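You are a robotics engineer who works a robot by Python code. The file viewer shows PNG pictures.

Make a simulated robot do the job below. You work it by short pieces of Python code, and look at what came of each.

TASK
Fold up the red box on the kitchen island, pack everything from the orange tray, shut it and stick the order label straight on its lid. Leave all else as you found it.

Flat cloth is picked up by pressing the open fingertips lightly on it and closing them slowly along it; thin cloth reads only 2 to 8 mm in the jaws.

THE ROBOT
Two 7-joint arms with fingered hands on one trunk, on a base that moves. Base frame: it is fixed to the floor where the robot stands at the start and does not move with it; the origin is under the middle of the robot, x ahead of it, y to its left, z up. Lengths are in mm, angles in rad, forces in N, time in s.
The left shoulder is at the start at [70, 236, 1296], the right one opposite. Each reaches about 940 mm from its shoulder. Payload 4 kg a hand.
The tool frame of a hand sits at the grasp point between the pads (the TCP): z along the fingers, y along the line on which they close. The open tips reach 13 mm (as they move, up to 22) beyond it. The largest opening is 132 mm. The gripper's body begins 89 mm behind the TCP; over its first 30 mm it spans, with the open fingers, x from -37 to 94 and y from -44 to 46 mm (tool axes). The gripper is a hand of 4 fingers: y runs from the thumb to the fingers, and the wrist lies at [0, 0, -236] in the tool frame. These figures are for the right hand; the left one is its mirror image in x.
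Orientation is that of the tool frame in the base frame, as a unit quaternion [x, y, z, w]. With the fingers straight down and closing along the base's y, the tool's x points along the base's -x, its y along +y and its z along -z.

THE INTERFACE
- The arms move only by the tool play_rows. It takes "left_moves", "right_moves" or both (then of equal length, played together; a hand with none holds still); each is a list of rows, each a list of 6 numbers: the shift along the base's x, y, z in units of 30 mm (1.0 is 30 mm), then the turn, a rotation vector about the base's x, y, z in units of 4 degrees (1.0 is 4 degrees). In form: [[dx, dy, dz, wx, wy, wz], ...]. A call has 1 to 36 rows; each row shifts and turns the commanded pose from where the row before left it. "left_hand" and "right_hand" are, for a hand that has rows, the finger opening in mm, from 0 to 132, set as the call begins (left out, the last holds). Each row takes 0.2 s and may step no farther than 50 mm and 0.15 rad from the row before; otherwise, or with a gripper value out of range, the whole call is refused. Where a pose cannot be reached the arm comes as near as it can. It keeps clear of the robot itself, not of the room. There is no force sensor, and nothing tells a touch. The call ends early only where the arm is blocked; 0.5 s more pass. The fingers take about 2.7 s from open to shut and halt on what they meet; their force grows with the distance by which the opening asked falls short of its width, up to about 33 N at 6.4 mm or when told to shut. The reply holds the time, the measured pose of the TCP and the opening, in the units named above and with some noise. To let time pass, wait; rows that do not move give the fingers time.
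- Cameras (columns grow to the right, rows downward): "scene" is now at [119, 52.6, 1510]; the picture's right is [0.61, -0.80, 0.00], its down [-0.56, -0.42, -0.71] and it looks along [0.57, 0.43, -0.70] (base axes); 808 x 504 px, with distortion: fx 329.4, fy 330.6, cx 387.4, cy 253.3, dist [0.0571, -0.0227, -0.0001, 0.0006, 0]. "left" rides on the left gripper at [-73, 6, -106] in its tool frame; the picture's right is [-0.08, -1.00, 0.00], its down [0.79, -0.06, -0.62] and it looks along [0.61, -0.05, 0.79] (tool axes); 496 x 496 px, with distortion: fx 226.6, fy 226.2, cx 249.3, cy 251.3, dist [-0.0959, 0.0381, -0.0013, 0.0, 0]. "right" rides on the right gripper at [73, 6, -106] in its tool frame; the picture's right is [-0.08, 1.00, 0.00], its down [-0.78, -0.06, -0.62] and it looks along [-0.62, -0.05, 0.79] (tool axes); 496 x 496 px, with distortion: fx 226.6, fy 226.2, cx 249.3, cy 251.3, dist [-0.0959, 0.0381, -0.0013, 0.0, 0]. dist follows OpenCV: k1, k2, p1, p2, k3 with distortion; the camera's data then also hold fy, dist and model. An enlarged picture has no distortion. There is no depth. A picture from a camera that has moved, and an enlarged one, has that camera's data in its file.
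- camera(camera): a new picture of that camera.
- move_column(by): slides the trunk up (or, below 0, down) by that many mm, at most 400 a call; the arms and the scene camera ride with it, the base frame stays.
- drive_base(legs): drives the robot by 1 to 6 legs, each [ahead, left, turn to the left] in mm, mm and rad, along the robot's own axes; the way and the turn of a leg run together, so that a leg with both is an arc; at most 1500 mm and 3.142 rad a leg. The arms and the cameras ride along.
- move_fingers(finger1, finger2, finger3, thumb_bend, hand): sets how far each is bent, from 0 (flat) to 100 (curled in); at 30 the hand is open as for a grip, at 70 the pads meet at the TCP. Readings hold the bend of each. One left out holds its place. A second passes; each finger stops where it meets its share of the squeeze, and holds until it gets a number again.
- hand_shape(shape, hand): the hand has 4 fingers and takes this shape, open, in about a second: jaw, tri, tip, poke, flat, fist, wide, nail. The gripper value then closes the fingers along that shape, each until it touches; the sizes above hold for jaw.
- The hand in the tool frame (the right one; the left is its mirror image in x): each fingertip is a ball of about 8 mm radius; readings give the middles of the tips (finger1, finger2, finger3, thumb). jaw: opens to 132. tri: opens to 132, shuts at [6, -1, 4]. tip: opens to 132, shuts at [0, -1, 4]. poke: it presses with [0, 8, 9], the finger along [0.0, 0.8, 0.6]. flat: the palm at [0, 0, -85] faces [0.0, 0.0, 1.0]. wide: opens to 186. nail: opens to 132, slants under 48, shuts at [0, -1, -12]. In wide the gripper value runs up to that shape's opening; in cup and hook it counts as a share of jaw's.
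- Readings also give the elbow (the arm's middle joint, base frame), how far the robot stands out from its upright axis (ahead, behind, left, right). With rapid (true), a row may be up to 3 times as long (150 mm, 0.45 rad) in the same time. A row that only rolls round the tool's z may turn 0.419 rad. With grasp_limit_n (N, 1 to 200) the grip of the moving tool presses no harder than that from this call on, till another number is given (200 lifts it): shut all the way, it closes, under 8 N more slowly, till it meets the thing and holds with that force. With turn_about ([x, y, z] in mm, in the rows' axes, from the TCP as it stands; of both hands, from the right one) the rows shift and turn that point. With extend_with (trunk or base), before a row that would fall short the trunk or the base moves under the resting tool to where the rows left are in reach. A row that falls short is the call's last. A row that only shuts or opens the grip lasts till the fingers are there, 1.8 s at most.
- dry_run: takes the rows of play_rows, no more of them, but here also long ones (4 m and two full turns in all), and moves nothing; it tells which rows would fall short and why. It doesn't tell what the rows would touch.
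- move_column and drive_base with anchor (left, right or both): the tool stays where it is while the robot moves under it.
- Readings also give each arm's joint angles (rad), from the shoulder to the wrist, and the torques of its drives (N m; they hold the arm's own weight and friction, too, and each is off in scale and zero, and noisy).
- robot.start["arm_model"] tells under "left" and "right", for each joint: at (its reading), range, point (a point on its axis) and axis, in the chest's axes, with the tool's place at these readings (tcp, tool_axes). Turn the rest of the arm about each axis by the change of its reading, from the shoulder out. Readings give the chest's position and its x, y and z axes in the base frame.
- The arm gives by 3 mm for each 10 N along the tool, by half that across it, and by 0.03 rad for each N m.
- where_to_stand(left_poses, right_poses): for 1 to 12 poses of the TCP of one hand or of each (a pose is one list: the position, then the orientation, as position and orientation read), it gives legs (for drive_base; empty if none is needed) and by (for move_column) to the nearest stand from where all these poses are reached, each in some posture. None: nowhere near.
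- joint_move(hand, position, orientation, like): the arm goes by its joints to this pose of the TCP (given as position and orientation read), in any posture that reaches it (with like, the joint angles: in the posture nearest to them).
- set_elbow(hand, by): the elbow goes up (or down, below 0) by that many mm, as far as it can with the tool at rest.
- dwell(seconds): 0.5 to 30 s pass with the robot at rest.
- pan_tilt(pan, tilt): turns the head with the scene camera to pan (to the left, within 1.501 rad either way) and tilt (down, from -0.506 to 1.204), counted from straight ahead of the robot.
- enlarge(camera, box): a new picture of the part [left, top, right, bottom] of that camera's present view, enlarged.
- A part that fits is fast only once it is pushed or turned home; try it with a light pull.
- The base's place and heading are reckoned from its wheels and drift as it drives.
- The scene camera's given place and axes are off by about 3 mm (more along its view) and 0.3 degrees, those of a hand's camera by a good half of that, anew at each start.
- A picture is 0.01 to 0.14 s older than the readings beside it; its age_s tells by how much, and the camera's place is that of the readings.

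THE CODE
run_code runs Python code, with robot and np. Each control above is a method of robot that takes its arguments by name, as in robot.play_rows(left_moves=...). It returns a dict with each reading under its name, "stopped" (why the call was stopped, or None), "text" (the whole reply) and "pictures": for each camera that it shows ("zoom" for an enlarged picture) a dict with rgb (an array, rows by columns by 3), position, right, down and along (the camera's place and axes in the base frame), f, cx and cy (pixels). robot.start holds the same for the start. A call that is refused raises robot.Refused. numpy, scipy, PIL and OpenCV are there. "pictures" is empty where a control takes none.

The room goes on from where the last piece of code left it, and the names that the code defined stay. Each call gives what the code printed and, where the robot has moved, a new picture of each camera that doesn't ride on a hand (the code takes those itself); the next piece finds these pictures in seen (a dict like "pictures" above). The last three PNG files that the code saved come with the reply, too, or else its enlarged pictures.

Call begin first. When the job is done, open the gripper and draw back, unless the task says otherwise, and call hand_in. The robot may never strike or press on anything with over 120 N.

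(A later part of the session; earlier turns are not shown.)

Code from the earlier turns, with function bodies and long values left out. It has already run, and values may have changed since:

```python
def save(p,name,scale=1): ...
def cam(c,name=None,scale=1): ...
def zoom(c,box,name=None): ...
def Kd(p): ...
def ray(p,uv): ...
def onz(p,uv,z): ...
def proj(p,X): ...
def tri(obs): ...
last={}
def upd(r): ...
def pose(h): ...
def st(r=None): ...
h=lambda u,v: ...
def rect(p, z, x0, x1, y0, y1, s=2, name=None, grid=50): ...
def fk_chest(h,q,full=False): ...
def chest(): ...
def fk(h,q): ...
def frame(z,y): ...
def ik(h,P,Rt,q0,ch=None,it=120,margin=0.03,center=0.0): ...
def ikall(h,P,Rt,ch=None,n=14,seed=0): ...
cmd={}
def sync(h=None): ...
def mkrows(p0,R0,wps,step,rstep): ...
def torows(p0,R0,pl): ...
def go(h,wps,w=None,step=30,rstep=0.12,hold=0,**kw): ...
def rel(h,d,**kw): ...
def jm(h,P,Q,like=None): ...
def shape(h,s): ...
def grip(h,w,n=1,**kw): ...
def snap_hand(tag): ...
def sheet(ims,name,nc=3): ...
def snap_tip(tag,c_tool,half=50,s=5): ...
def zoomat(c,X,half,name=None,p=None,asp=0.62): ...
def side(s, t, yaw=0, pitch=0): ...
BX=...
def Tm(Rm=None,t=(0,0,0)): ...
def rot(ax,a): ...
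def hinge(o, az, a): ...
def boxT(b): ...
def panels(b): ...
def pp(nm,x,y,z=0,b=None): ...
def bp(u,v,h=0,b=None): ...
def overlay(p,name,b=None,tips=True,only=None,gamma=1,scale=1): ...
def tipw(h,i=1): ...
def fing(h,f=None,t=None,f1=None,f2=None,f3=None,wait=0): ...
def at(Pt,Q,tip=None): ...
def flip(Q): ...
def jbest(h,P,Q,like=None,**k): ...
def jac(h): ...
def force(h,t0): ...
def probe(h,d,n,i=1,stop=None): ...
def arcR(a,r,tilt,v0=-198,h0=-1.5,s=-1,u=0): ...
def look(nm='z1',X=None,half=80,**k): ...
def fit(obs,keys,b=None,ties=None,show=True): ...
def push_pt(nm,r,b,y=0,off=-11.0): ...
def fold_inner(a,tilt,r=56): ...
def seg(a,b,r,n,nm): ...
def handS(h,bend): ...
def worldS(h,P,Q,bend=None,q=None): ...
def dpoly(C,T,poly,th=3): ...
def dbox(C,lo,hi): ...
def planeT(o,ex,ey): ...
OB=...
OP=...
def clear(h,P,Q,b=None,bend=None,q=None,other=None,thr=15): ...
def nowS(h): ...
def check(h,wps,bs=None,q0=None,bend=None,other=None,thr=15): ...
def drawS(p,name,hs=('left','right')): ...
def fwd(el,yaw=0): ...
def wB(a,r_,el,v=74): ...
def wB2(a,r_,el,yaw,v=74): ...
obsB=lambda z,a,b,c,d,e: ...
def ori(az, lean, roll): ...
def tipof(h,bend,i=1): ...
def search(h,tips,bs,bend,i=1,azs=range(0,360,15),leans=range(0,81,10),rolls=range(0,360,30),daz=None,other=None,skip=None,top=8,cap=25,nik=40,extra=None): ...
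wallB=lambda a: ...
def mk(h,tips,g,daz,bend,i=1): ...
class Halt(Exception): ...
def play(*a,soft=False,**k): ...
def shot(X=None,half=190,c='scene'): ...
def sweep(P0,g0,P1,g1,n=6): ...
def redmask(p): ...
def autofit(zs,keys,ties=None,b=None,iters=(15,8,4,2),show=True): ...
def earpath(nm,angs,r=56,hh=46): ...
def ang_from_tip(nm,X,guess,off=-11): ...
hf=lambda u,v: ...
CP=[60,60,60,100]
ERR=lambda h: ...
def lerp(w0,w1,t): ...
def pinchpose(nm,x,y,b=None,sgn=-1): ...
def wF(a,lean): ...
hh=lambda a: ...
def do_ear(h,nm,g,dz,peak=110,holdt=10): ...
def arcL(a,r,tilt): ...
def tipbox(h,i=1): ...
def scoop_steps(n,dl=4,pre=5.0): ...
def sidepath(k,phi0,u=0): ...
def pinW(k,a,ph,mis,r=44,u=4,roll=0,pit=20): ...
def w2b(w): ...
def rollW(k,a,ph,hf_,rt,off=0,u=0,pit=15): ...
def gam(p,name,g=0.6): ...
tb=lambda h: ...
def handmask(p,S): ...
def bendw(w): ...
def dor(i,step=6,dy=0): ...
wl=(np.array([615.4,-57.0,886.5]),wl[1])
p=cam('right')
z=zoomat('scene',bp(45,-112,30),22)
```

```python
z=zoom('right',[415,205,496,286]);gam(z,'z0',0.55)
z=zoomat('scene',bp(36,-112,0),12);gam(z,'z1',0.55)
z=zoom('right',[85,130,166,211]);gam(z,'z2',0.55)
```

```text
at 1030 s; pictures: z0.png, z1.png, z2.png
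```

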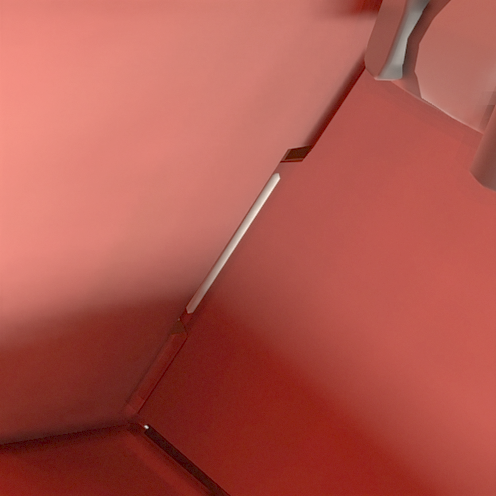

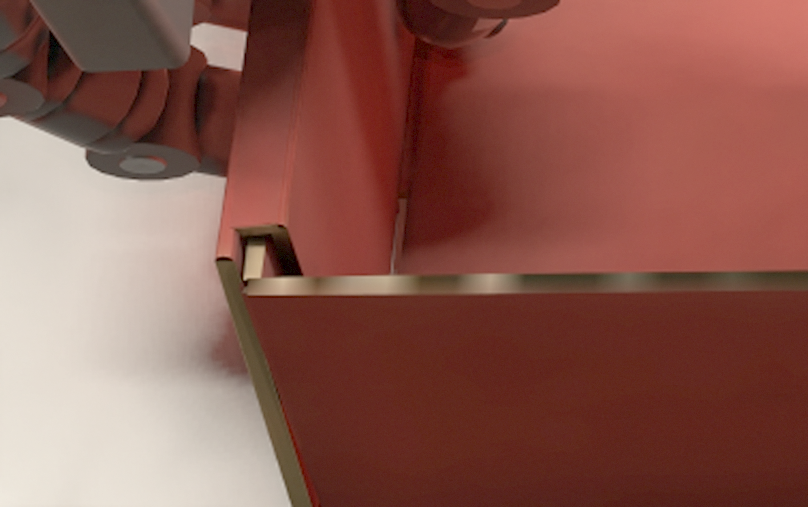

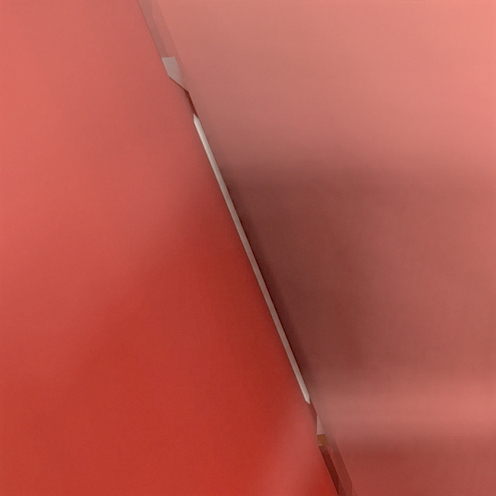

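```python
rel('left',[0,2,-1],step=2,quiet=True)
upd(robot.dwell(seconds=18))
rel('left',[0,0,4],step=2,quiet=True)
grip('left',24,n=4,quiet=True)
rel('left',[0,-2,8],step=2,quiet=True)
upd(robot.dwell(seconds=2))
print(tb('left'))
z=zoom('right',[415,205,496,286]);gam(z,'z0',0.55)
z=zoomat('scene',bp(36,-112,0),12);gam(z,'z1',0.55)
```

```text
[array([ -21.7, -148.2,   24.9]), array([   0.5, -148.5,   19.6]), array([  23.4, -147.8,   14.4]), array([   1.6, -106.1,   23.7])]
at 1055 s; pictures: scene, z0.png, z1.png
```

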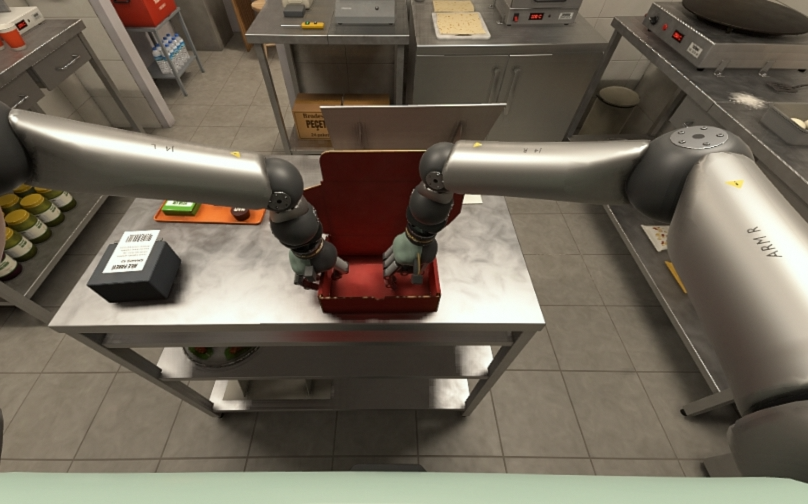

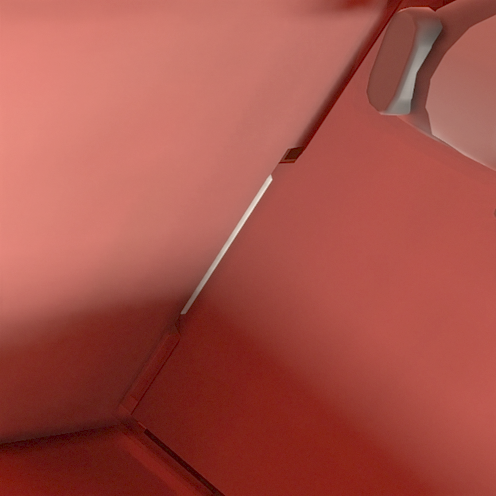

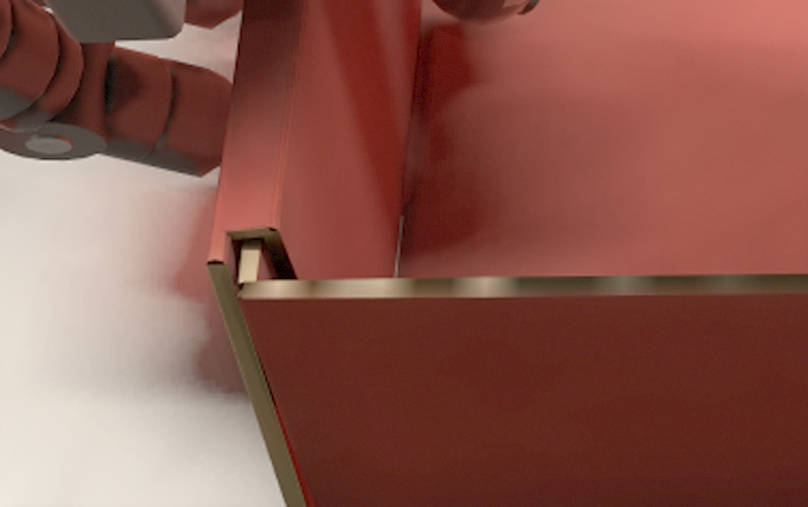

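```python
rel('left',[0,-6,0],w=42,step=2,quiet=True);grip('left',42,n=3,quiet=True)
upd(robot.dwell(seconds=2));print(tb('left'))
z=zoom('right',[415,205,496,286]);gam(z,'z0',0.55)
z=zoomat('scene',bp(36,-112,0),12);gam(z,'z1',0.55)
Wl=[(cmd['left'][0]+np.array(d),cmd['left'][1]) for d in ([-8,0,10],[-12,0,40],[-14,0,80],[-20,10,120],[-40,90,150])]
_=check('left',Wl,bend=last['left_bend'],other=nowS('right'))
```

```text
[array([ -20.4, -149.7,   23.7]), array([   2.4, -149.8,   19.4]), array([  24.9, -149.3,   15.7]), array([  3.5, -91. ,  23.9])]
0 [607. -54. 900.] ik0/0.00 [ 1.73  0.51 -2.13  1.84 -0.97 -0.18 -1.83] m0.43 | 
1 [603. -54. 930.] ik0/0.00 [ 1.79  0.53 -2.11  1.89 -1.02 -0.14 -1.8 ] m0.45 | 
2 [601. -54. 970.] ik0/0.00 [ 1.87  0.55 -2.07  1.94 -1.08 -0.08 -1.76] m0.39 | 
3 [ 595.  -44. 1010.] ik0/0.00 [ 1.95  0.59 -2.04  1.99 -1.13 -0.01 -1.75] m0.33 | 
4 [ 575.   36. 1040.] ik0/0.00 [ 2.06  0.84 -2.08  2.11 -1.18  0.03 -1.89] m0.28 |
at 1059 s; pictures: scene, z0.png, z1.png
```

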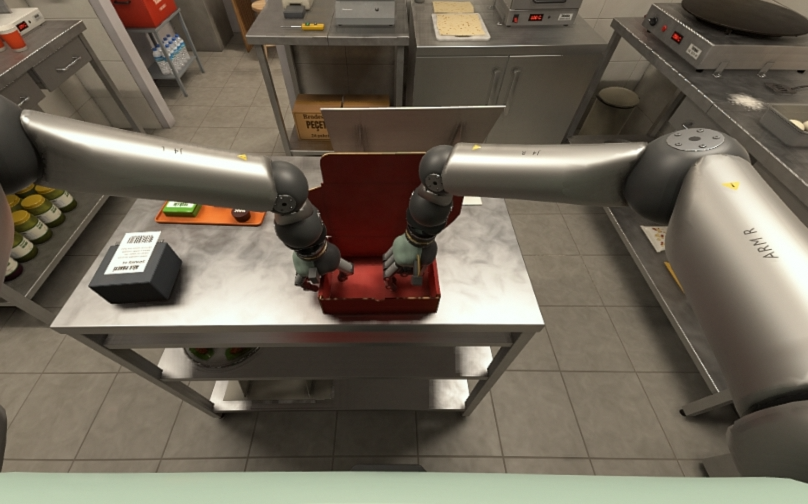

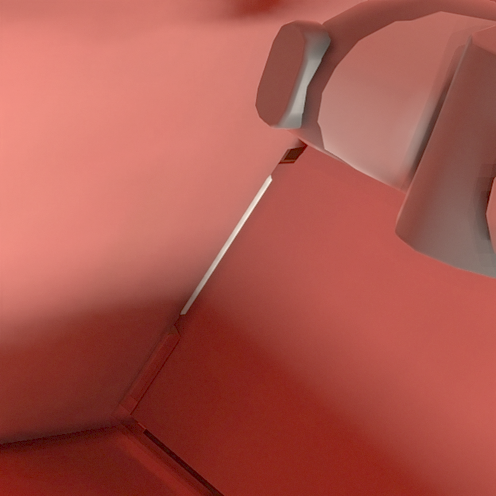

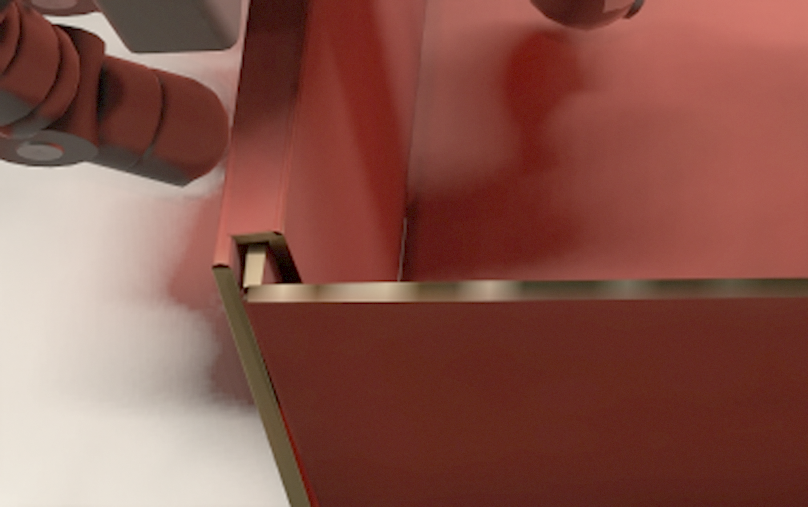

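```python
go('left',Wl[:3],step=12,quiet=True);sync('left')
Q=cmd['left'][1];t3=np.array(last['left_fingertips'][2])
wp=at(bp(22,-116.5,92),Q,t3)
_=check('left',[wp,(wp[0]+[0,0,-8],Q)],bend=last['left_bend'],other=nowS('right'),thr=20)
go('left',[(wp[0]+[0,0,6],Q),wp],step=10,quiet=True);print(tb('left')[2])
t0l=np.array(last['left_joint torques'])
for k in range(5):
    rel('left',[0,0,-4],step=2,quiet=True);F=force('left',t0l);print(tb('left')[2],F.round(1))
    if F[2]>16:break
upd(robot.dwell(seconds=10))
z=zoom('right',[415,205,496,286]);gam(z,'z0',0.55)
z=zoomat('scene',bp(36,-112,30),20);gam(z,'z1',0.55)
```

```text
0 [620. -85. 965.] ik0/0.00 [ 1.83  0.45 -2.05  1.84 -1.08 -0.07 -1.76] m0.39 | R1/f3tip:8 R2/f3tip:10 R/f3tip:10 tuck/cam:14 lid/cam:15 eFR/f3tip:17 dR/cam:20
1 [620. -85. 957.] ik0/0.00 [ 1.82  0.45 -2.05  1.83 -1.07 -0.08 -1.76] m0.40 | R1/f3tip:0 R2/f3tip:2 R/f3tip:2 eFR/f3tip:10 lid/cam:14 tuck/cam:14 dR/cam:17 eBR/f1tip:19
[  22.1 -117.5   92.1]
[  22.7 -115.5   88.5] [-0.9 -0.1  0.8]
[  22.4 -115.3   83.9] [-0.6 -0.4  1.7]
[  21.9 -116.3   80.5] [-1.7  0.9  4. ]
[  21.4 -112.6   77.6] [-0.8 -1.   6.3]
[  22.3 -111.4   75.9] [-0.3 -2.1  9.9]
at 1076 s; pictures: scene, z0.png, z1.png
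```

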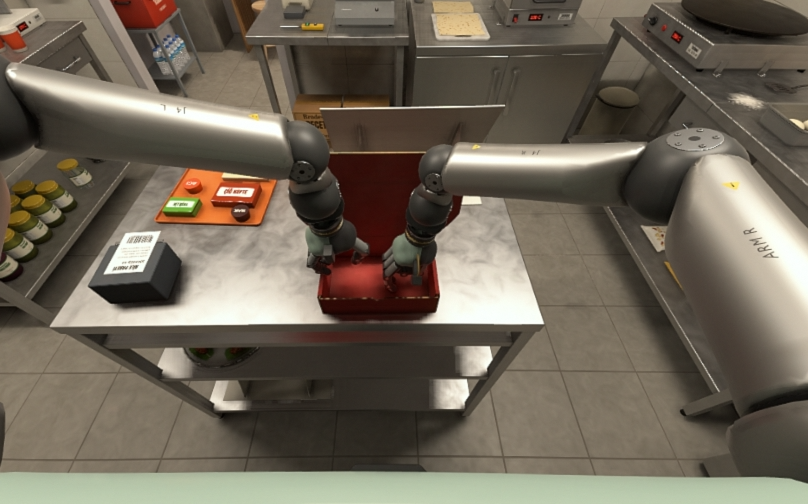

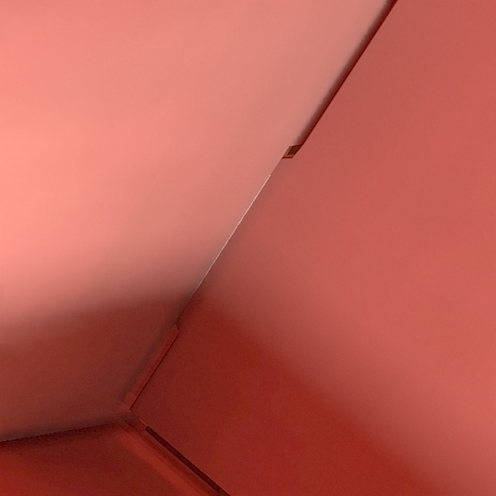

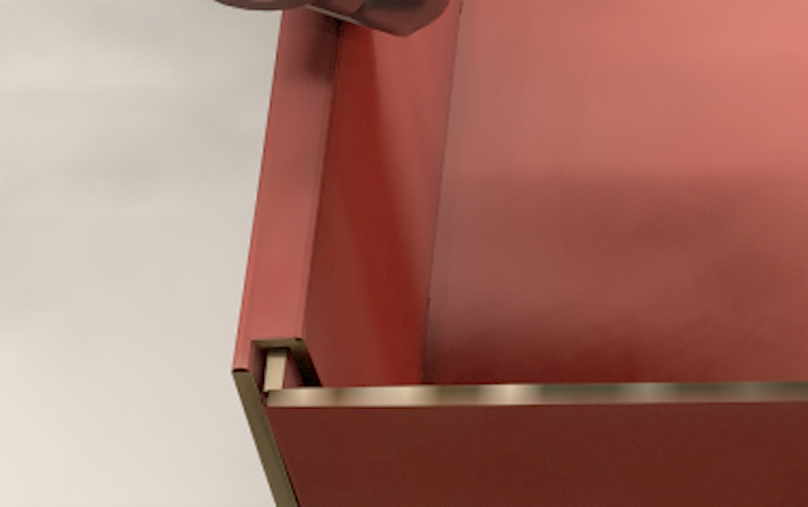

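```python
rel('left',[0,2,-3],step=2,quiet=True);print(tb('left')[2],force('left',t0l).round(1))
upd(robot.dwell(seconds=8))
z=zoom('right',[415,205,496,286]);gam(z,'z0',0.55)
rel('left',[-3,0,35],step=6,quiet=True)
upd(robot.dwell(seconds=2))
z=zoom('right',[415,205,496,286]);gam(z,'z1',0.55)
z=zoom('right',[85,130,166,211]);gam(z,'z2',0.55)
```

```text
[  23.5 -113.4   76.6] [-3.1 -7.1 17.4]
at 1089 s; pictures: scene, z0.png, z1.png, z2.png
```

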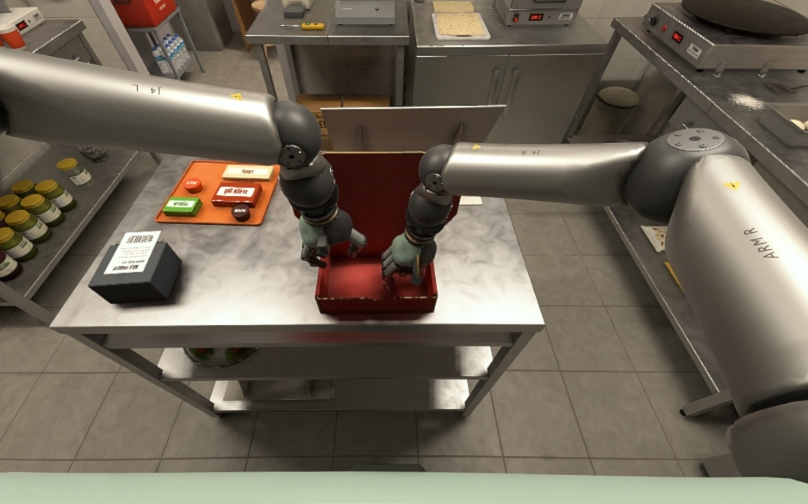

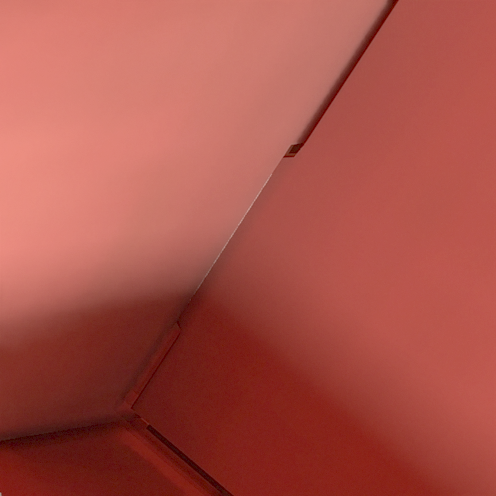

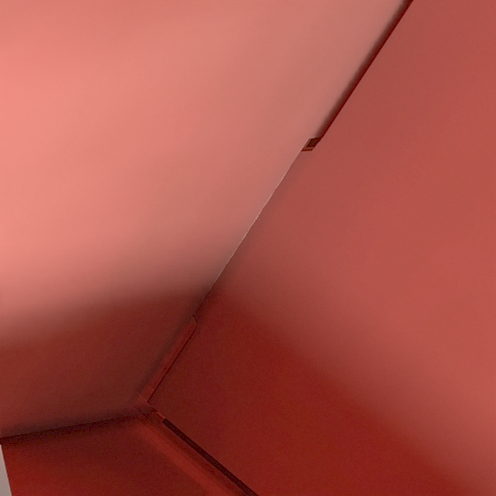

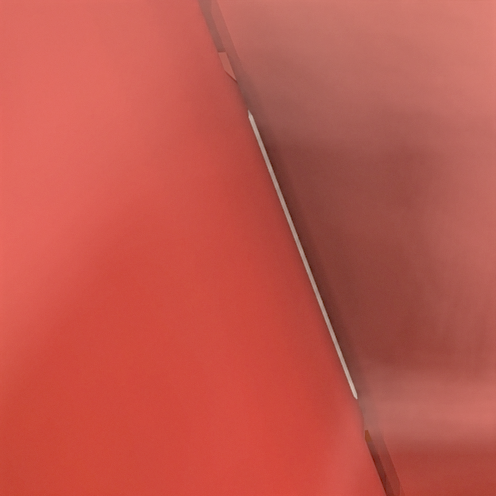

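```python
rel('left',[-25,20,25],step=15,quiet=True)
rel('right',[0,0,25],step=8,quiet=True);sync('right')
Qr=ori(271,8,180);tr=np.array(last['right_fingertips'][1])
BX['y']+=4
Wr=[at(bp(4,28,105),Qr,tr),at(bp(6,117,105),Qr,tr),at(bp(6,117,84),Qr,tr)]
_=check('right',Wr,bend=CP,other=nowS('left'),thr=20)
go('right',Wr[:2],step=15,quiet=True)
z=shot(bp(0,0,60),130);autofit(z,['x','y','yaw']);overlay(z,'z0',gamma=0.8)
p=cam('left');gam(p,'z1',0.6)
```

```text
0 [ 619. -221.  969.] ik0/0.00 [ 1.66  0.32 -1.8   1.54 -1.25  0.14  1.22] m0.22 | 
1 [ 619. -310.  969.] ik0/0.00 [ 1.68  0.54 -1.82  1.65 -1.25  0.14  1.1 ] m0.22 | 
2 [ 619. -310.  948.] ik0/0.00 [ 1.65  0.53 -1.84  1.64 -1.21  0.12  1.09] m0.25 | L1/f1tip:1 L2/f1tip:2 L/f3tip:3 eFL/f1tip:8 eBL/f3tip:13
{'x': 620.8, 'y': -164.5, 'yaw': -177.8} n 66 med 0.58 inl 0.85
at 1095 s; pictures: scene, z0.png, z1.png
```

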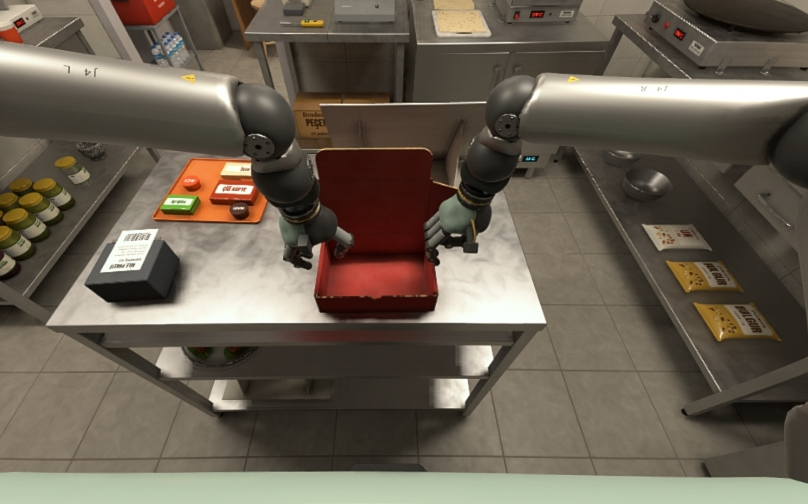

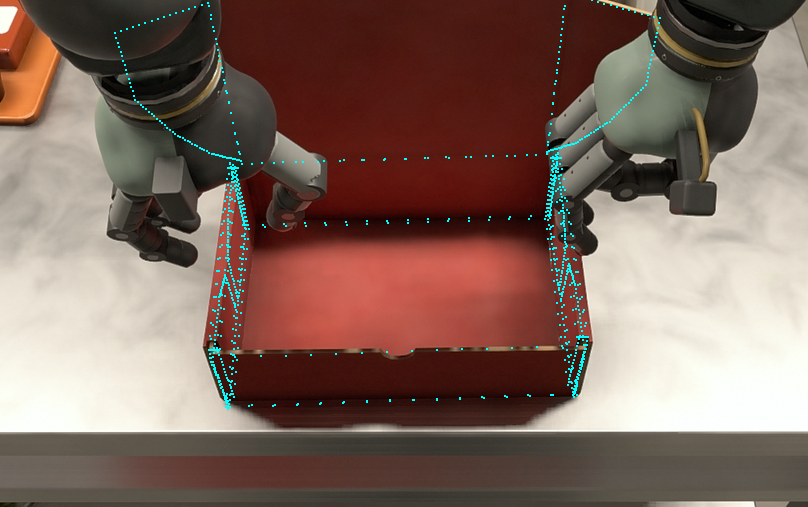

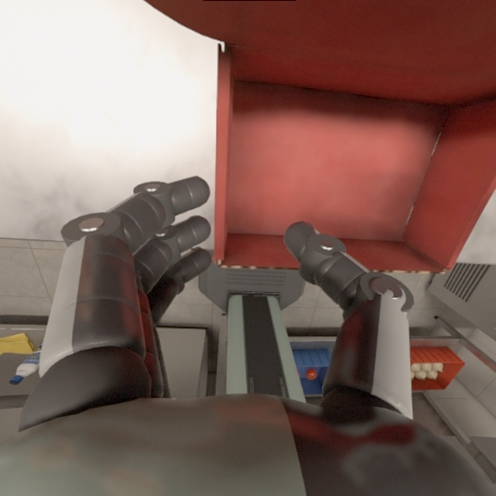

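```python
BX.update(yaw=-178.6,x=621.8)
sync('right')
z=zoom('left',[380,125,490,235]);gam(z,'z0',0.55)
go('right',at(bp(6,117,88),Qr,tr),step=6,quiet=True)
t0r=np.array(last['right_joint torques'])
for k in range(6):
    rel('right',[0,0,-3],step=2,quiet=True);F=force('right',t0r);print(tb('right')[1],F.round(1))
    if F[2]>16:break
upd(robot.dwell(seconds=10))
z=zoom('left',[380,125,490,235]);gam(z,'z1',0.55)
z=zoomat('scene',bp(36,112,50),26);gam(z,'z2',0.55)
```

```text
[  3.8 116.5  81.8] [-0.6 -0.1  4.1]
[  4.5 116.5  81.4] [-1.3  0.3  7.9]
[  5.2 114.8  81.9] [-1.7  2.1 11.3]
[  4.6 116.1  80.8] [-1.8  1.3 13.8]
[  4.2 115.   80.2] [-4.4  0.7 24.7]
at 1111 s; pictures: scene, z0.png, z1.png, z2.png
```

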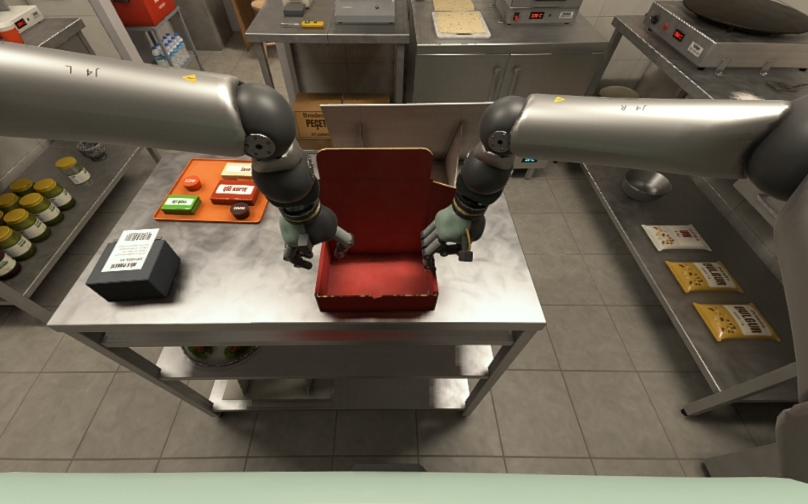

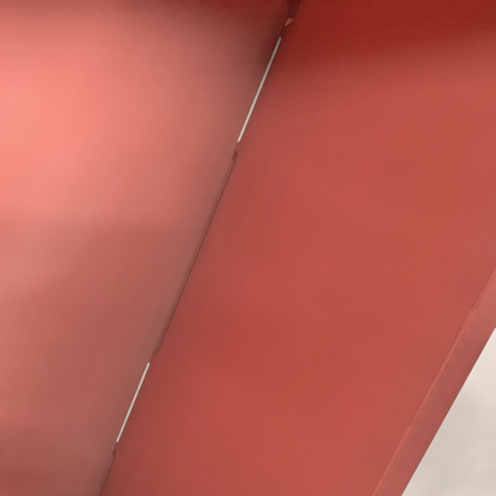

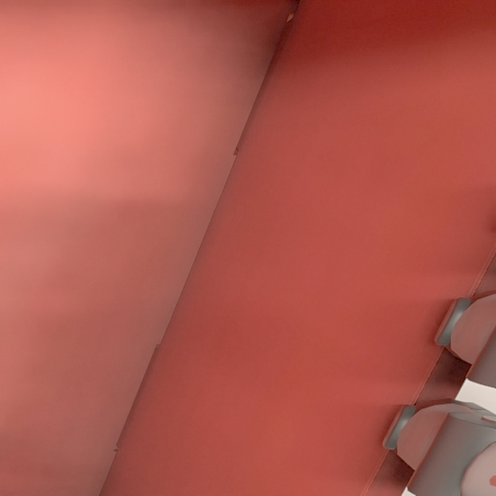

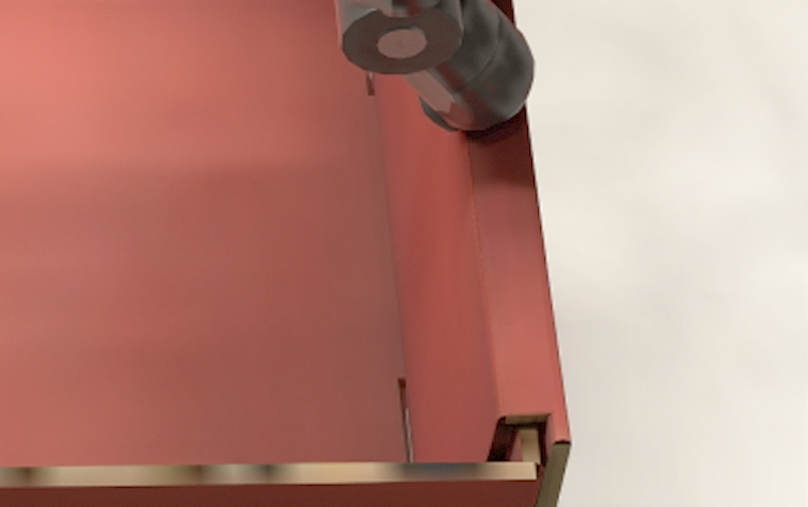

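```python
upd(robot.dwell(seconds=5))
rel('right',[0,0,45],step=6,quiet=True);sync('right')
z=zoom('left',[380,125,490,235]);gam(z,'z1',0.55)
go('right',[(cmd['right'][0]+[-40,-90,50],ori(271,20,180))],step=25,quiet=True)
go('left',[(cmd['left'][0]+[-10,60,50],cmd['left'][1]),(np.array([660,150,1090.]),cmd['left'][1])],step=25)
z=shot(bp(0,0,90),150);autofit(z,['x','y','yaw','F','B','lid']);overlay(z,'z0',gamma=0.8)
z=zoomat('scene',np.array([930,290,880.]),75);gam(z,'z2',0.9)
print(OB.keys(),OP.keys());print({k:v for k,v in last.items() if 'base' in k or 'chest' in k or 'stands' in k})
```

```text
t=1122.8 stopped=None
 left p=[660.8, 149.4, 1090.5] y=[-0.02  1.   -0.05] z=[ 0.21 -0.04 -0.98] w=42.2 jaw
 right p=[578.1, -397.8, 1030.2] y=[-0.02  0.94  0.34] z=[-0.01  0.34 -0.94] w=32.9 fingers
   left err [ 0.8 -0.6  0.5] [-0.1 -0.  -0. ] q [ 2.16  0.92 -2.1   1.72 -1.28  0.21 -2.34]
{'x': 621.2, 'y': -167.5, 'yaw': -179.2, 'F': 84.6, 'B': 86.8, 'lid': 0.8} n 197 med 0.64 inl 0.89
dict_keys(['table', 'printer', 'tray', 'ebase']) dict_keys(['easel', 'gus1', 'gus2'])
{'stands out': [660.0, 288.0, 578.0, 580.0], 'chest position': [75.9, -186.7, 1296.4], 'chest axes': [[1.0, -0.002, -0.0036], [0.002, 1.0, -0.0002], [0.0036, 0.0002, 1.0]]}
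at 1123 s; pictures: scene, z1.png, z0.png, z2.png
```

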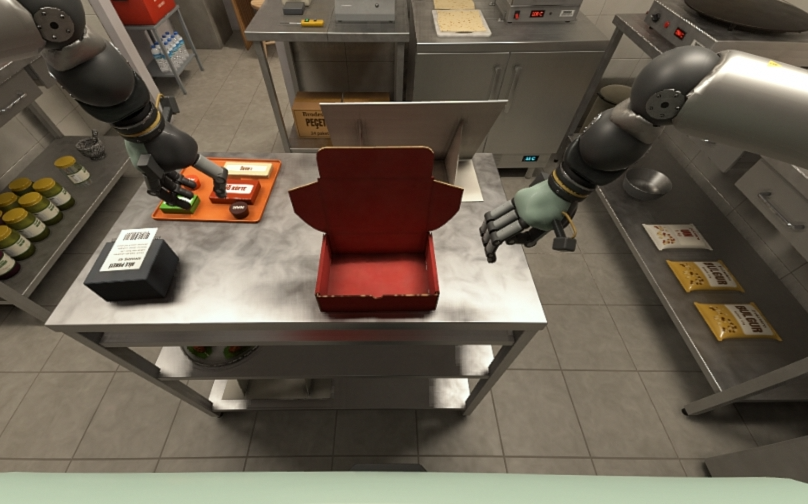

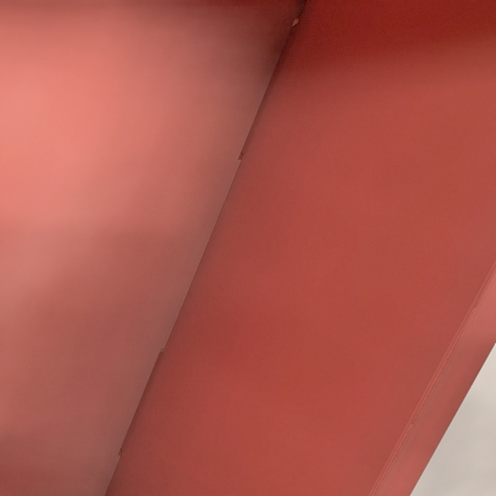

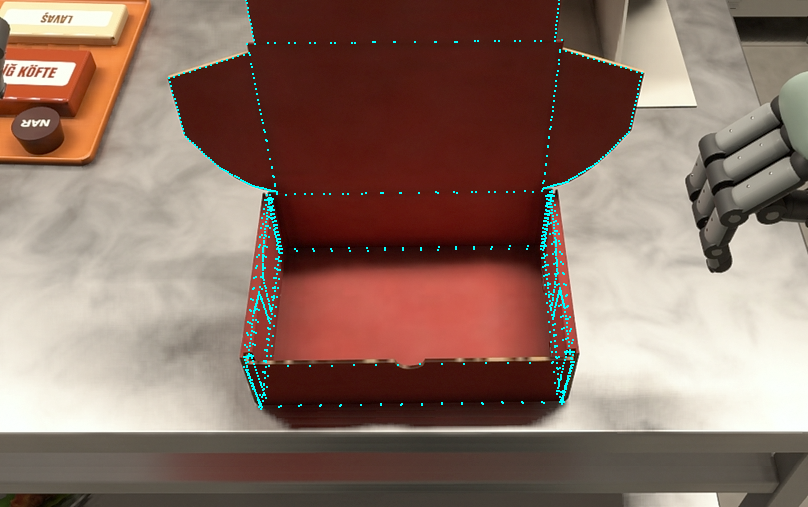

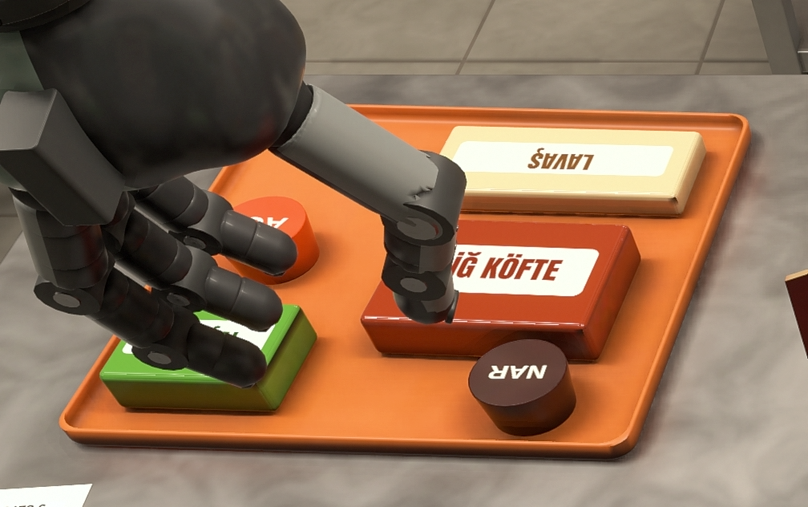

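```python
base=np.array([69.5,-188.])
def mg(h,P,Q,bxy):
    o=ikall(h,np.array(P,float)-np.r_[np.array(bxy)-base,0],Q,n=8);return (round(o[0][0],2) if o else None)
for bxy in [(165,-188),(165,-100),(165,0),(120,-188)]:
    print(bxy,'lavas',[mg('left',(1004,228,875),ori(180,l,r),bxy) for l in (10,25) for r in (0,180)],'aci',[mg('left',(940,364,875),ori(200,10,r),bxy) for r in (0,90,180,270)],
      'box',[mg('left',(621,y,880),ori(180,8,r),bxy) for y in (-110,-220) for r in (0,90,180,270)])
```

```text
(165, -188) lavas [None, None, None, None] aci [None, None, None, None] box [np.float64(0.28), np.float64(0.38), np.float64(0.03), np.float64(0.24), np.float64(0.23), np.float64(0.34), np.float64(0.12), np.float64(0.29)]
(165, -100) lavas [None, None, np.float64(0.13), np.float64(0.39)] aci [None, None, None, None] box [np.float64(0.24), np.float64(0.35), np.float64(0.14), np.float64(0.14), np.float64(0.21), np.float64(0.2), np.float64(0.08), np.float64(0.17)]
(165, 0) lavas [None, None, np.float64(0.28), np.float64(0.39)] aci [np.float64(0.18), np.float64(0.47), np.float64(0.48), np.float64(0.45)] box [np.float64(0.21), np.float64(0.23), np.float64(0.08), np.float64(0.2), None, None, None, None]
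(120, -188) lavas [None, None, None, None] aci [None, None, None, None] box [np.float64(0.29), np.float64(0.4), np.float64(0.07), np.float64(0.21), np.float64(0.24), np.float64(0.36), np.float64(0.08), np.float64(0.25)]
at 1123 s; pictures: none, as the robot has not moved
```

```python
import inspect;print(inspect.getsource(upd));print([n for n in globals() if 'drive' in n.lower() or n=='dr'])
Wr=[(np.array([470,-520,1090.]),ori(250,35,180))]
_=check('right',mkrows(*cmd['right'],Wr,50,0.3),bend=CP)
```

```text
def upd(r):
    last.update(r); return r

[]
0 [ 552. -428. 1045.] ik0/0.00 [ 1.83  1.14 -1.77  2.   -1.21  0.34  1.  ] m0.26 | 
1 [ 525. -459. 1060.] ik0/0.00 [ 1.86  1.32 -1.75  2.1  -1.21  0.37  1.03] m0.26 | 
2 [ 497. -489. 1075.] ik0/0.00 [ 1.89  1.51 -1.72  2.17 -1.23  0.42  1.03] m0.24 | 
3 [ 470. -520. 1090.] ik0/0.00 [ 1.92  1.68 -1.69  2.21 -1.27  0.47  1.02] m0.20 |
at 1123 s; pictures: none, as the robot has not moved
```

```python
go('right',Wr,step=30,quiet=True)
def drv(dx,dy):
    global base
    r=upd(robot.drive_base(legs=[[float(dx),float(dy),0.]]));sync();base=base+[dx,dy]
    print('stopped',r['stopped'],'chest',last['chest position'],np.round(last['chest axes'][0],3),cmd['left'][0],cmd['right'][0])
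drv(0,220);drv(90,0)
print(last['text'][:1500])
```

```text
stopped None chest [75.9, 33.9, 1295.4] [ 1.    -0.004 -0.003] [ 661.6  370.2 1090.7] [ 471.8 -298.4 1088.3]
stopped None chest [167.5, 33.2, 1296.1] [ 1.    -0.005 -0.003] [ 754.3  367.7 1090.6] [ 562.3 -298.9 1088.8]
time_s: 1128.7
left_position: [754.3, 367.7, 1090.6]
left_orientation: [-0.011, 0.994, -0.022, 0.106]
left_grip_width: 42.2
left_shape: jaw
left_bend: [57.0, 57.0, 57.0, 57.0]
left_fingertips: [[-23.2, 28.9, 5.7], [0.0, 29.2, 5.1], [22.9, 29.1, 4.1], [0.6, -29.8, 3.1]]
left_joint angles: [2.157, 0.922, -2.098, 1.724, -1.285, 0.213, -2.337]
left_joint torques: [19.06, -5.56, 8.52, -1.55, 0.12, -0.41, 0.02]
left_elbow: [438.5, 526.7, 1412.1]
right_position: [562.3, -298.9, 1088.8]
right_orientation: [0.166, 0.939, 0.298, 0.053]
right_grip_width: 32.8
right_shape: fingers
right_bend: [60.0, 60.0, 60.0, 100.0]
right_fingertips: [[22.5, 24.2, 6.2], [0.1, 24.8, 4.8], [-23.2, 25.2, 4.7], [0.1, 26.6, -35.8]]
right_joint angles: [1.871, 1.693, -1.642, 2.215, -1.258, 0.478, 1.011]
right_joint torques: [6.95, -4.08, 9.15, -0.93, 1.01, 0.42, 0.01]
right_elbow: [223.6, -549.8, 1290.1]
trunk travel left (down, up): [-775.0, 165.0]
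robot x, y, heading: [164.8, 31.9, -0.004]
stands out: [660.0, 288.0, 577.0, 654.0]
chest position: [167.5, 33.2, 1296.1]
chest axes: [[1.0, -0.005, -0.0032], [0.005, 1.0, 0.0004], [0.0032, -0.0004, 1.0]]
head pan, tilt: [0.0, 0.902]
at 1129 s; pictures: scene
```

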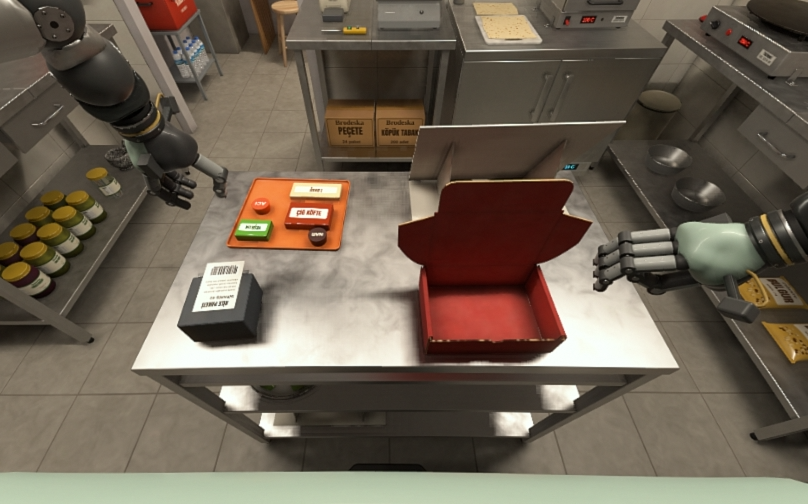

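```python
zT=zoomat('scene',np.array([930,290,880.]),75);gam(zT,'z0',0.9)
Qv=ori(180,15,270)
print(Qv.as_matrix().round(2))
wv=(np.array([840,290,1040.]),Qv)
_=check('left',mkrows(*cmd['left'],[wv],60,0.4),bend=last['left_bend'])
wv2=(np.array([840,290,1040.]),ori(180,15,90));print(wv2[1].as_matrix().round(2))
_=check('left',mkrows(*cmd['left'],[wv2],60,0.4),bend=last['left_bend'])
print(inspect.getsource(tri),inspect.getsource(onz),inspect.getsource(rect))
```

```text
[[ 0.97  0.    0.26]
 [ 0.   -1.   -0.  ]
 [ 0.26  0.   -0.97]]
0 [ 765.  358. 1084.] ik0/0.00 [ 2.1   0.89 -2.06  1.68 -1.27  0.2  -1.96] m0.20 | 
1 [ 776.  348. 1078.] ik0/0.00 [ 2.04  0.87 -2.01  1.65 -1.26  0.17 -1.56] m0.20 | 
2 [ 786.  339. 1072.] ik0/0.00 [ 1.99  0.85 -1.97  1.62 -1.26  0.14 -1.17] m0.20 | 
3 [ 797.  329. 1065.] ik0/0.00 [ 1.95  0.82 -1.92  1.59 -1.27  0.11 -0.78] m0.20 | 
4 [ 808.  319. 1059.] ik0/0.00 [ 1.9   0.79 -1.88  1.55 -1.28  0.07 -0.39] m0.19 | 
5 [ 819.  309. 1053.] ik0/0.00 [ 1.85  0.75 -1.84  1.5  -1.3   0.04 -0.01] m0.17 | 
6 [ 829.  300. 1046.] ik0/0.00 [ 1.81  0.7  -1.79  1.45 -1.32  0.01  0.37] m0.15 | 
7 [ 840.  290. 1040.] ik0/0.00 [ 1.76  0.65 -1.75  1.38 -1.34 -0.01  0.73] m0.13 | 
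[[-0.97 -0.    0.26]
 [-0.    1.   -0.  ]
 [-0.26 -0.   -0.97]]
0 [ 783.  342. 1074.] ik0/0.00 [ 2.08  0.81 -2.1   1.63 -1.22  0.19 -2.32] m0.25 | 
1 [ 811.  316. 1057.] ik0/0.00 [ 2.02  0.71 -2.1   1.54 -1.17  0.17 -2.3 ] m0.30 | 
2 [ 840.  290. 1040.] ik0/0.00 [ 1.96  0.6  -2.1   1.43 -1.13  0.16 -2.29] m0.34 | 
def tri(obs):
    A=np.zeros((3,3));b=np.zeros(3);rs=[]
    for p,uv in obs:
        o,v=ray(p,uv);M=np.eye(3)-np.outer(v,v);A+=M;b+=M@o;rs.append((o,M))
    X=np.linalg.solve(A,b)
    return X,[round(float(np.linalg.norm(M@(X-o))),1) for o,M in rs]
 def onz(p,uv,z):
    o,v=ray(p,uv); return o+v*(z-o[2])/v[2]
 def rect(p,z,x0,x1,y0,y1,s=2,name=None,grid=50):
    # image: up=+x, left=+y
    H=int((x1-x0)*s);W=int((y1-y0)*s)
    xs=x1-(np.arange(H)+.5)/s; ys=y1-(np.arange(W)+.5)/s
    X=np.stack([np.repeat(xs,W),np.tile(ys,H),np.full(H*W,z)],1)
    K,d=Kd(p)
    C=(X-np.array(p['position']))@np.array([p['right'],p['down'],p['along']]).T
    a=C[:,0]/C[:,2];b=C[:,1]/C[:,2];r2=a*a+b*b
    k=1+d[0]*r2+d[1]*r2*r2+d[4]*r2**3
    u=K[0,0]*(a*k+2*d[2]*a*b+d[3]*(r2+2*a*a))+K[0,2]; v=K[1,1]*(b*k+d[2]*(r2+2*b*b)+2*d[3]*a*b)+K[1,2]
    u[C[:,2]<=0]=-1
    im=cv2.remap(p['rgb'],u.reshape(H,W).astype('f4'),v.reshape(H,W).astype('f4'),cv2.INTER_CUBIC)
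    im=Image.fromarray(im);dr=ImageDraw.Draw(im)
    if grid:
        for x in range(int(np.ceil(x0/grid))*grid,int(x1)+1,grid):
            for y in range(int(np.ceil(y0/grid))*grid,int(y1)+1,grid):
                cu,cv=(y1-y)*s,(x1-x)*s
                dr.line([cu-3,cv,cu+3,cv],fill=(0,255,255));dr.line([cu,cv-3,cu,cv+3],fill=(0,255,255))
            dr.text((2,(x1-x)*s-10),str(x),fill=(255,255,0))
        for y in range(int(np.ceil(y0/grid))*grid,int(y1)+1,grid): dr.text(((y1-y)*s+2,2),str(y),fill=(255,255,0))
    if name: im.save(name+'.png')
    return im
at 1129 s; pictures: z0.png
```

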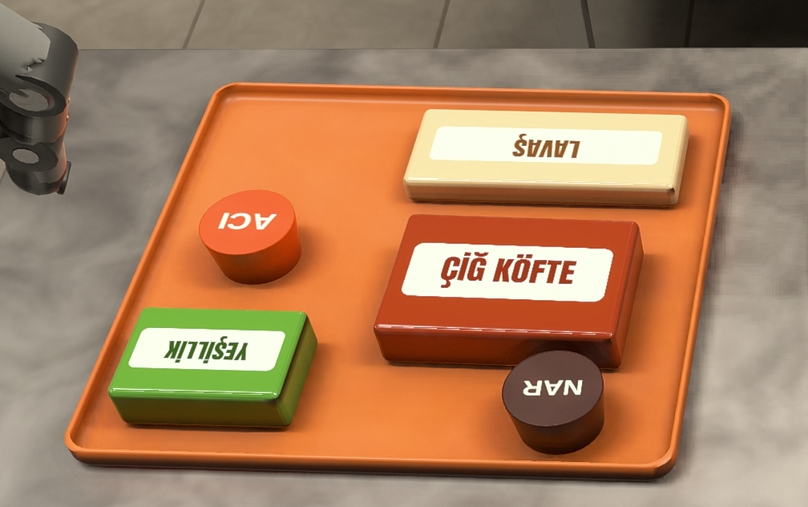

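```python
wv2=(np.array([915,285,1030.]),ori(180,32,90))
_=check('left',mkrows(*cmd['left'],[wv2],80,0.4),bend=[30]*4)
go('left',wv2,w=132,step=25,grasp_limit_n=200,hold=4)
pT=cam('left');gam(pT,'z0',0.9)
rect(pT,890,790,1070,140,440,s=2.5,name='z1');rect(zT,890,790,1070,140,440,s=2.5,name='z2')
```

```text
0 [ 808.  340. 1070.] ik0/0.00 [ 2.06  0.82 -2.1   1.64 -1.14  0.1  -2.31] m0.33 | 
1 [ 861.  313. 1050.] ik0/0.00 [ 1.97  0.72 -2.1   1.54 -1.01 -0.01 -2.3 ] m0.46 | 
2 [ 915.  285. 1030.] ik0/0.00 [ 1.88  0.61 -2.1   1.42 -0.88 -0.11 -2.31] m0.46 | 
t=1131.8 stopped=None
 left p=[914.8, 286.1, 1030.0] y=[-0.  1. -0.] z=[ 0.53  0.   -0.85] w=131.9 jaw
 right p=[561.1, -301.1, 1087.8] y=[0.28 0.77 0.58] z=[ 0.2   0.54 -0.82] w=32.7 fingers
   left err [-0.2  1.1  0. ] [-0.1  0.3  0.2] q [ 1.88  0.62 -2.1   1.44 -0.88 -0.12 -2.3 ]
at 1132 s; pictures: scene, z0.png, z1.png, z2.png
```

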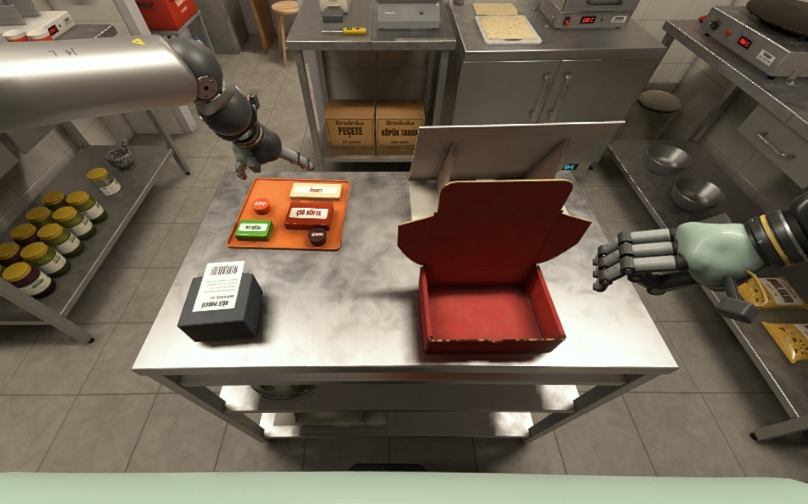

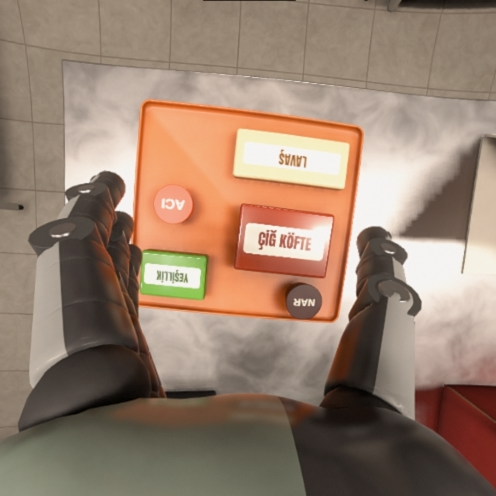

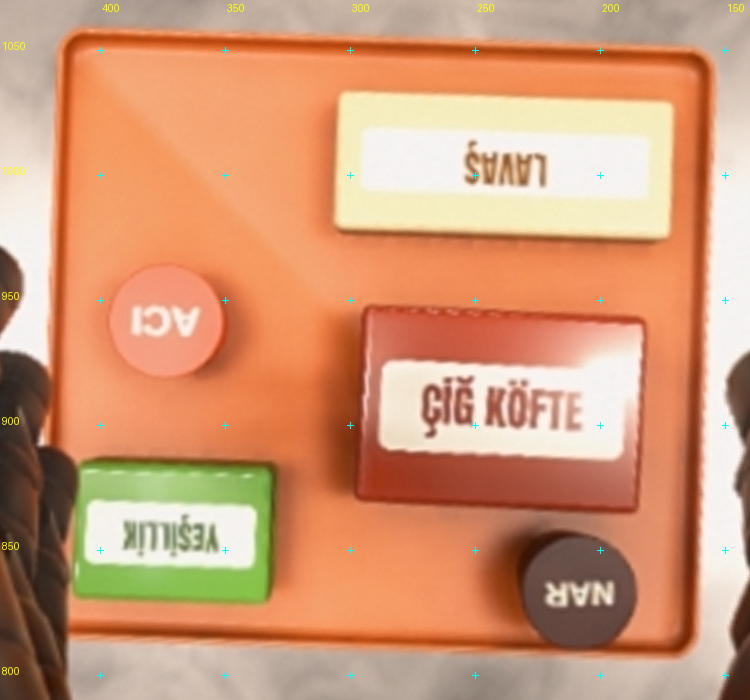

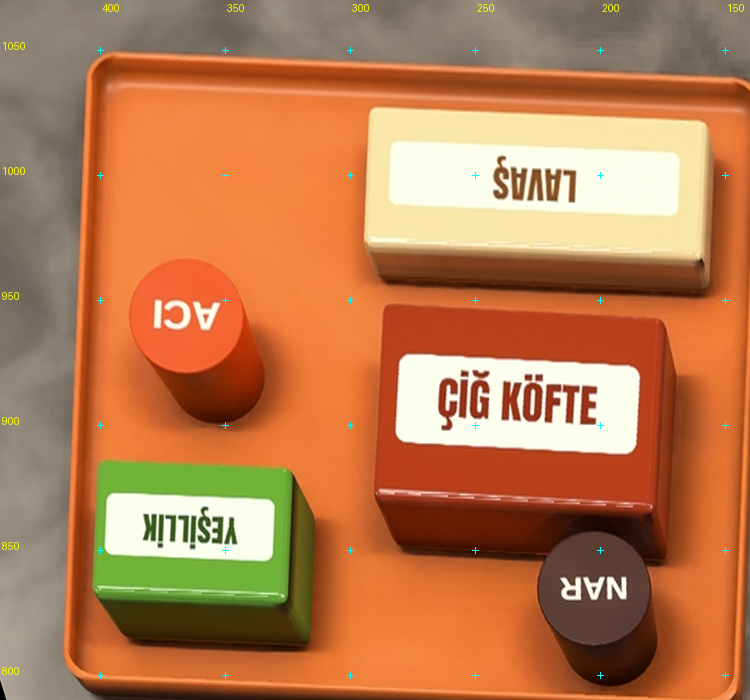

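```python
def mg2(h,P,Q,d):
    o=ikall(h,np.array(P,float)-np.array(d),Q,n=8);return (float(round(o[0][0],2)) if o else None)
for d in [(0,0,0),(20,0,0),(20,0,-100),(20,0,-200)]:
    print(d,[[mg2('left',(1004,234,876),ori(180,l,r),d) for r in (0,180)] for l in (5,10,15,20)])
print(OB['tray'])
def ext(w,hmax):
    S=handS('left',bendw(w));C=np.array([s[0] for s in S]);r=np.array([s[1] for s in S]);m=(-C[:,2]-r)<hmax
    return (C[m,1]-r[m]).min().round(),(C[m,1]+r[m]).max().round(),(C[m,0]-r[m]).min().round(),(C[m,0]+r[m]).max().round()
for w in (45,55,65,77,90,113,125): print(w,ext(w,30),ext(w,62),ext(w,300))
```

```text
(0, 0, 0) [[None, None], [None, None], [None, None], [None, None]]
(20, 0, 0) [[None, None], [None, None], [None, None], [0.27, 0.35]]
(20, 0, -100) [[None, None], [None, None], [0.29, 0.43], [0.27, 0.48]]
(20, 0, -200) [[None, None], [0.03, 0.22], [0.31, 0.36], [0.31, 0.37]]
([805, 145, 860], [1085, 435, 892])
45 (np.float64(-59.0), np.float64(56.0), np.float64(-32.0), np.float64(32.0)) (np.float64(-68.0), np.float64(59.0), np.float64(-33.0), np.float64(33.0)) (np.float64(-68.0), np.float64(59.0), np.float64(-99.0), np.float64(63.0))
55 (np.float64(-62.0), np.float64(59.0), np.float64(-32.0), np.float64(32.0)) (np.float64(-70.0), np.float64(62.0), np.float64(-33.0), np.float64(33.0)) (np.float64(-70.0), np.float64(62.0), np.float64(-99.0), np.float64(63.0))
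65 (np.float64(-65.0), np.float64(60.0), np.float64(-32.0), np.float64(32.0)) (np.float64(-71.0), np.float64(63.0), np.float64(-33.0), np.float64(33.0)) (np.float64(-71.0), np.float64(63.0), np.float64(-99.0), np.float64(63.0))
77 (np.float64(-67.0), np.float64(62.0), np.float64(-32.0), np.float64(32.0)) (np.float64(-71.0), np.float64(64.0), np.float64(-33.0), np.float64(33.0)) (np.float64(-71.0), np.float64(64.0), np.float64(-99.0), np.float64(63.0))
90 (np.float64(-69.0), np.float64(65.0), np.float64(-32.0), np.float64(32.0)) (np.float64(-71.0), np.float64(65.0), np.float64(-33.0), np.float64(33.0)) (np.float64(-71.0), np.float64(65.0), np.float64(-99.0), np.float64(63.0))
113 (np.float64(-77.0), np.float64(73.0), np.float64(-32.0), np.float64(32.0)) (np.float64(-77.0), np.float64(73.0), np.float64(-33.0), np.float64(33.0)) (np.float64(-77.0), np.float64(73.0), np.float64(-99.0), np.float64(63.0))
125 (np.float64(-81.0), np.float64(79.0), np.float64(-32.0), np.float64(32.0)) (np.float64(-81.0), np.float64(79.0), np.float64(-33.0), np.float64(33.0)) (np.float64(-81.0), np.float64(79.0), np.float64(-99.0), np.float64(63.0))
at 1132 s; pictures: none, as the robot has not moved
```

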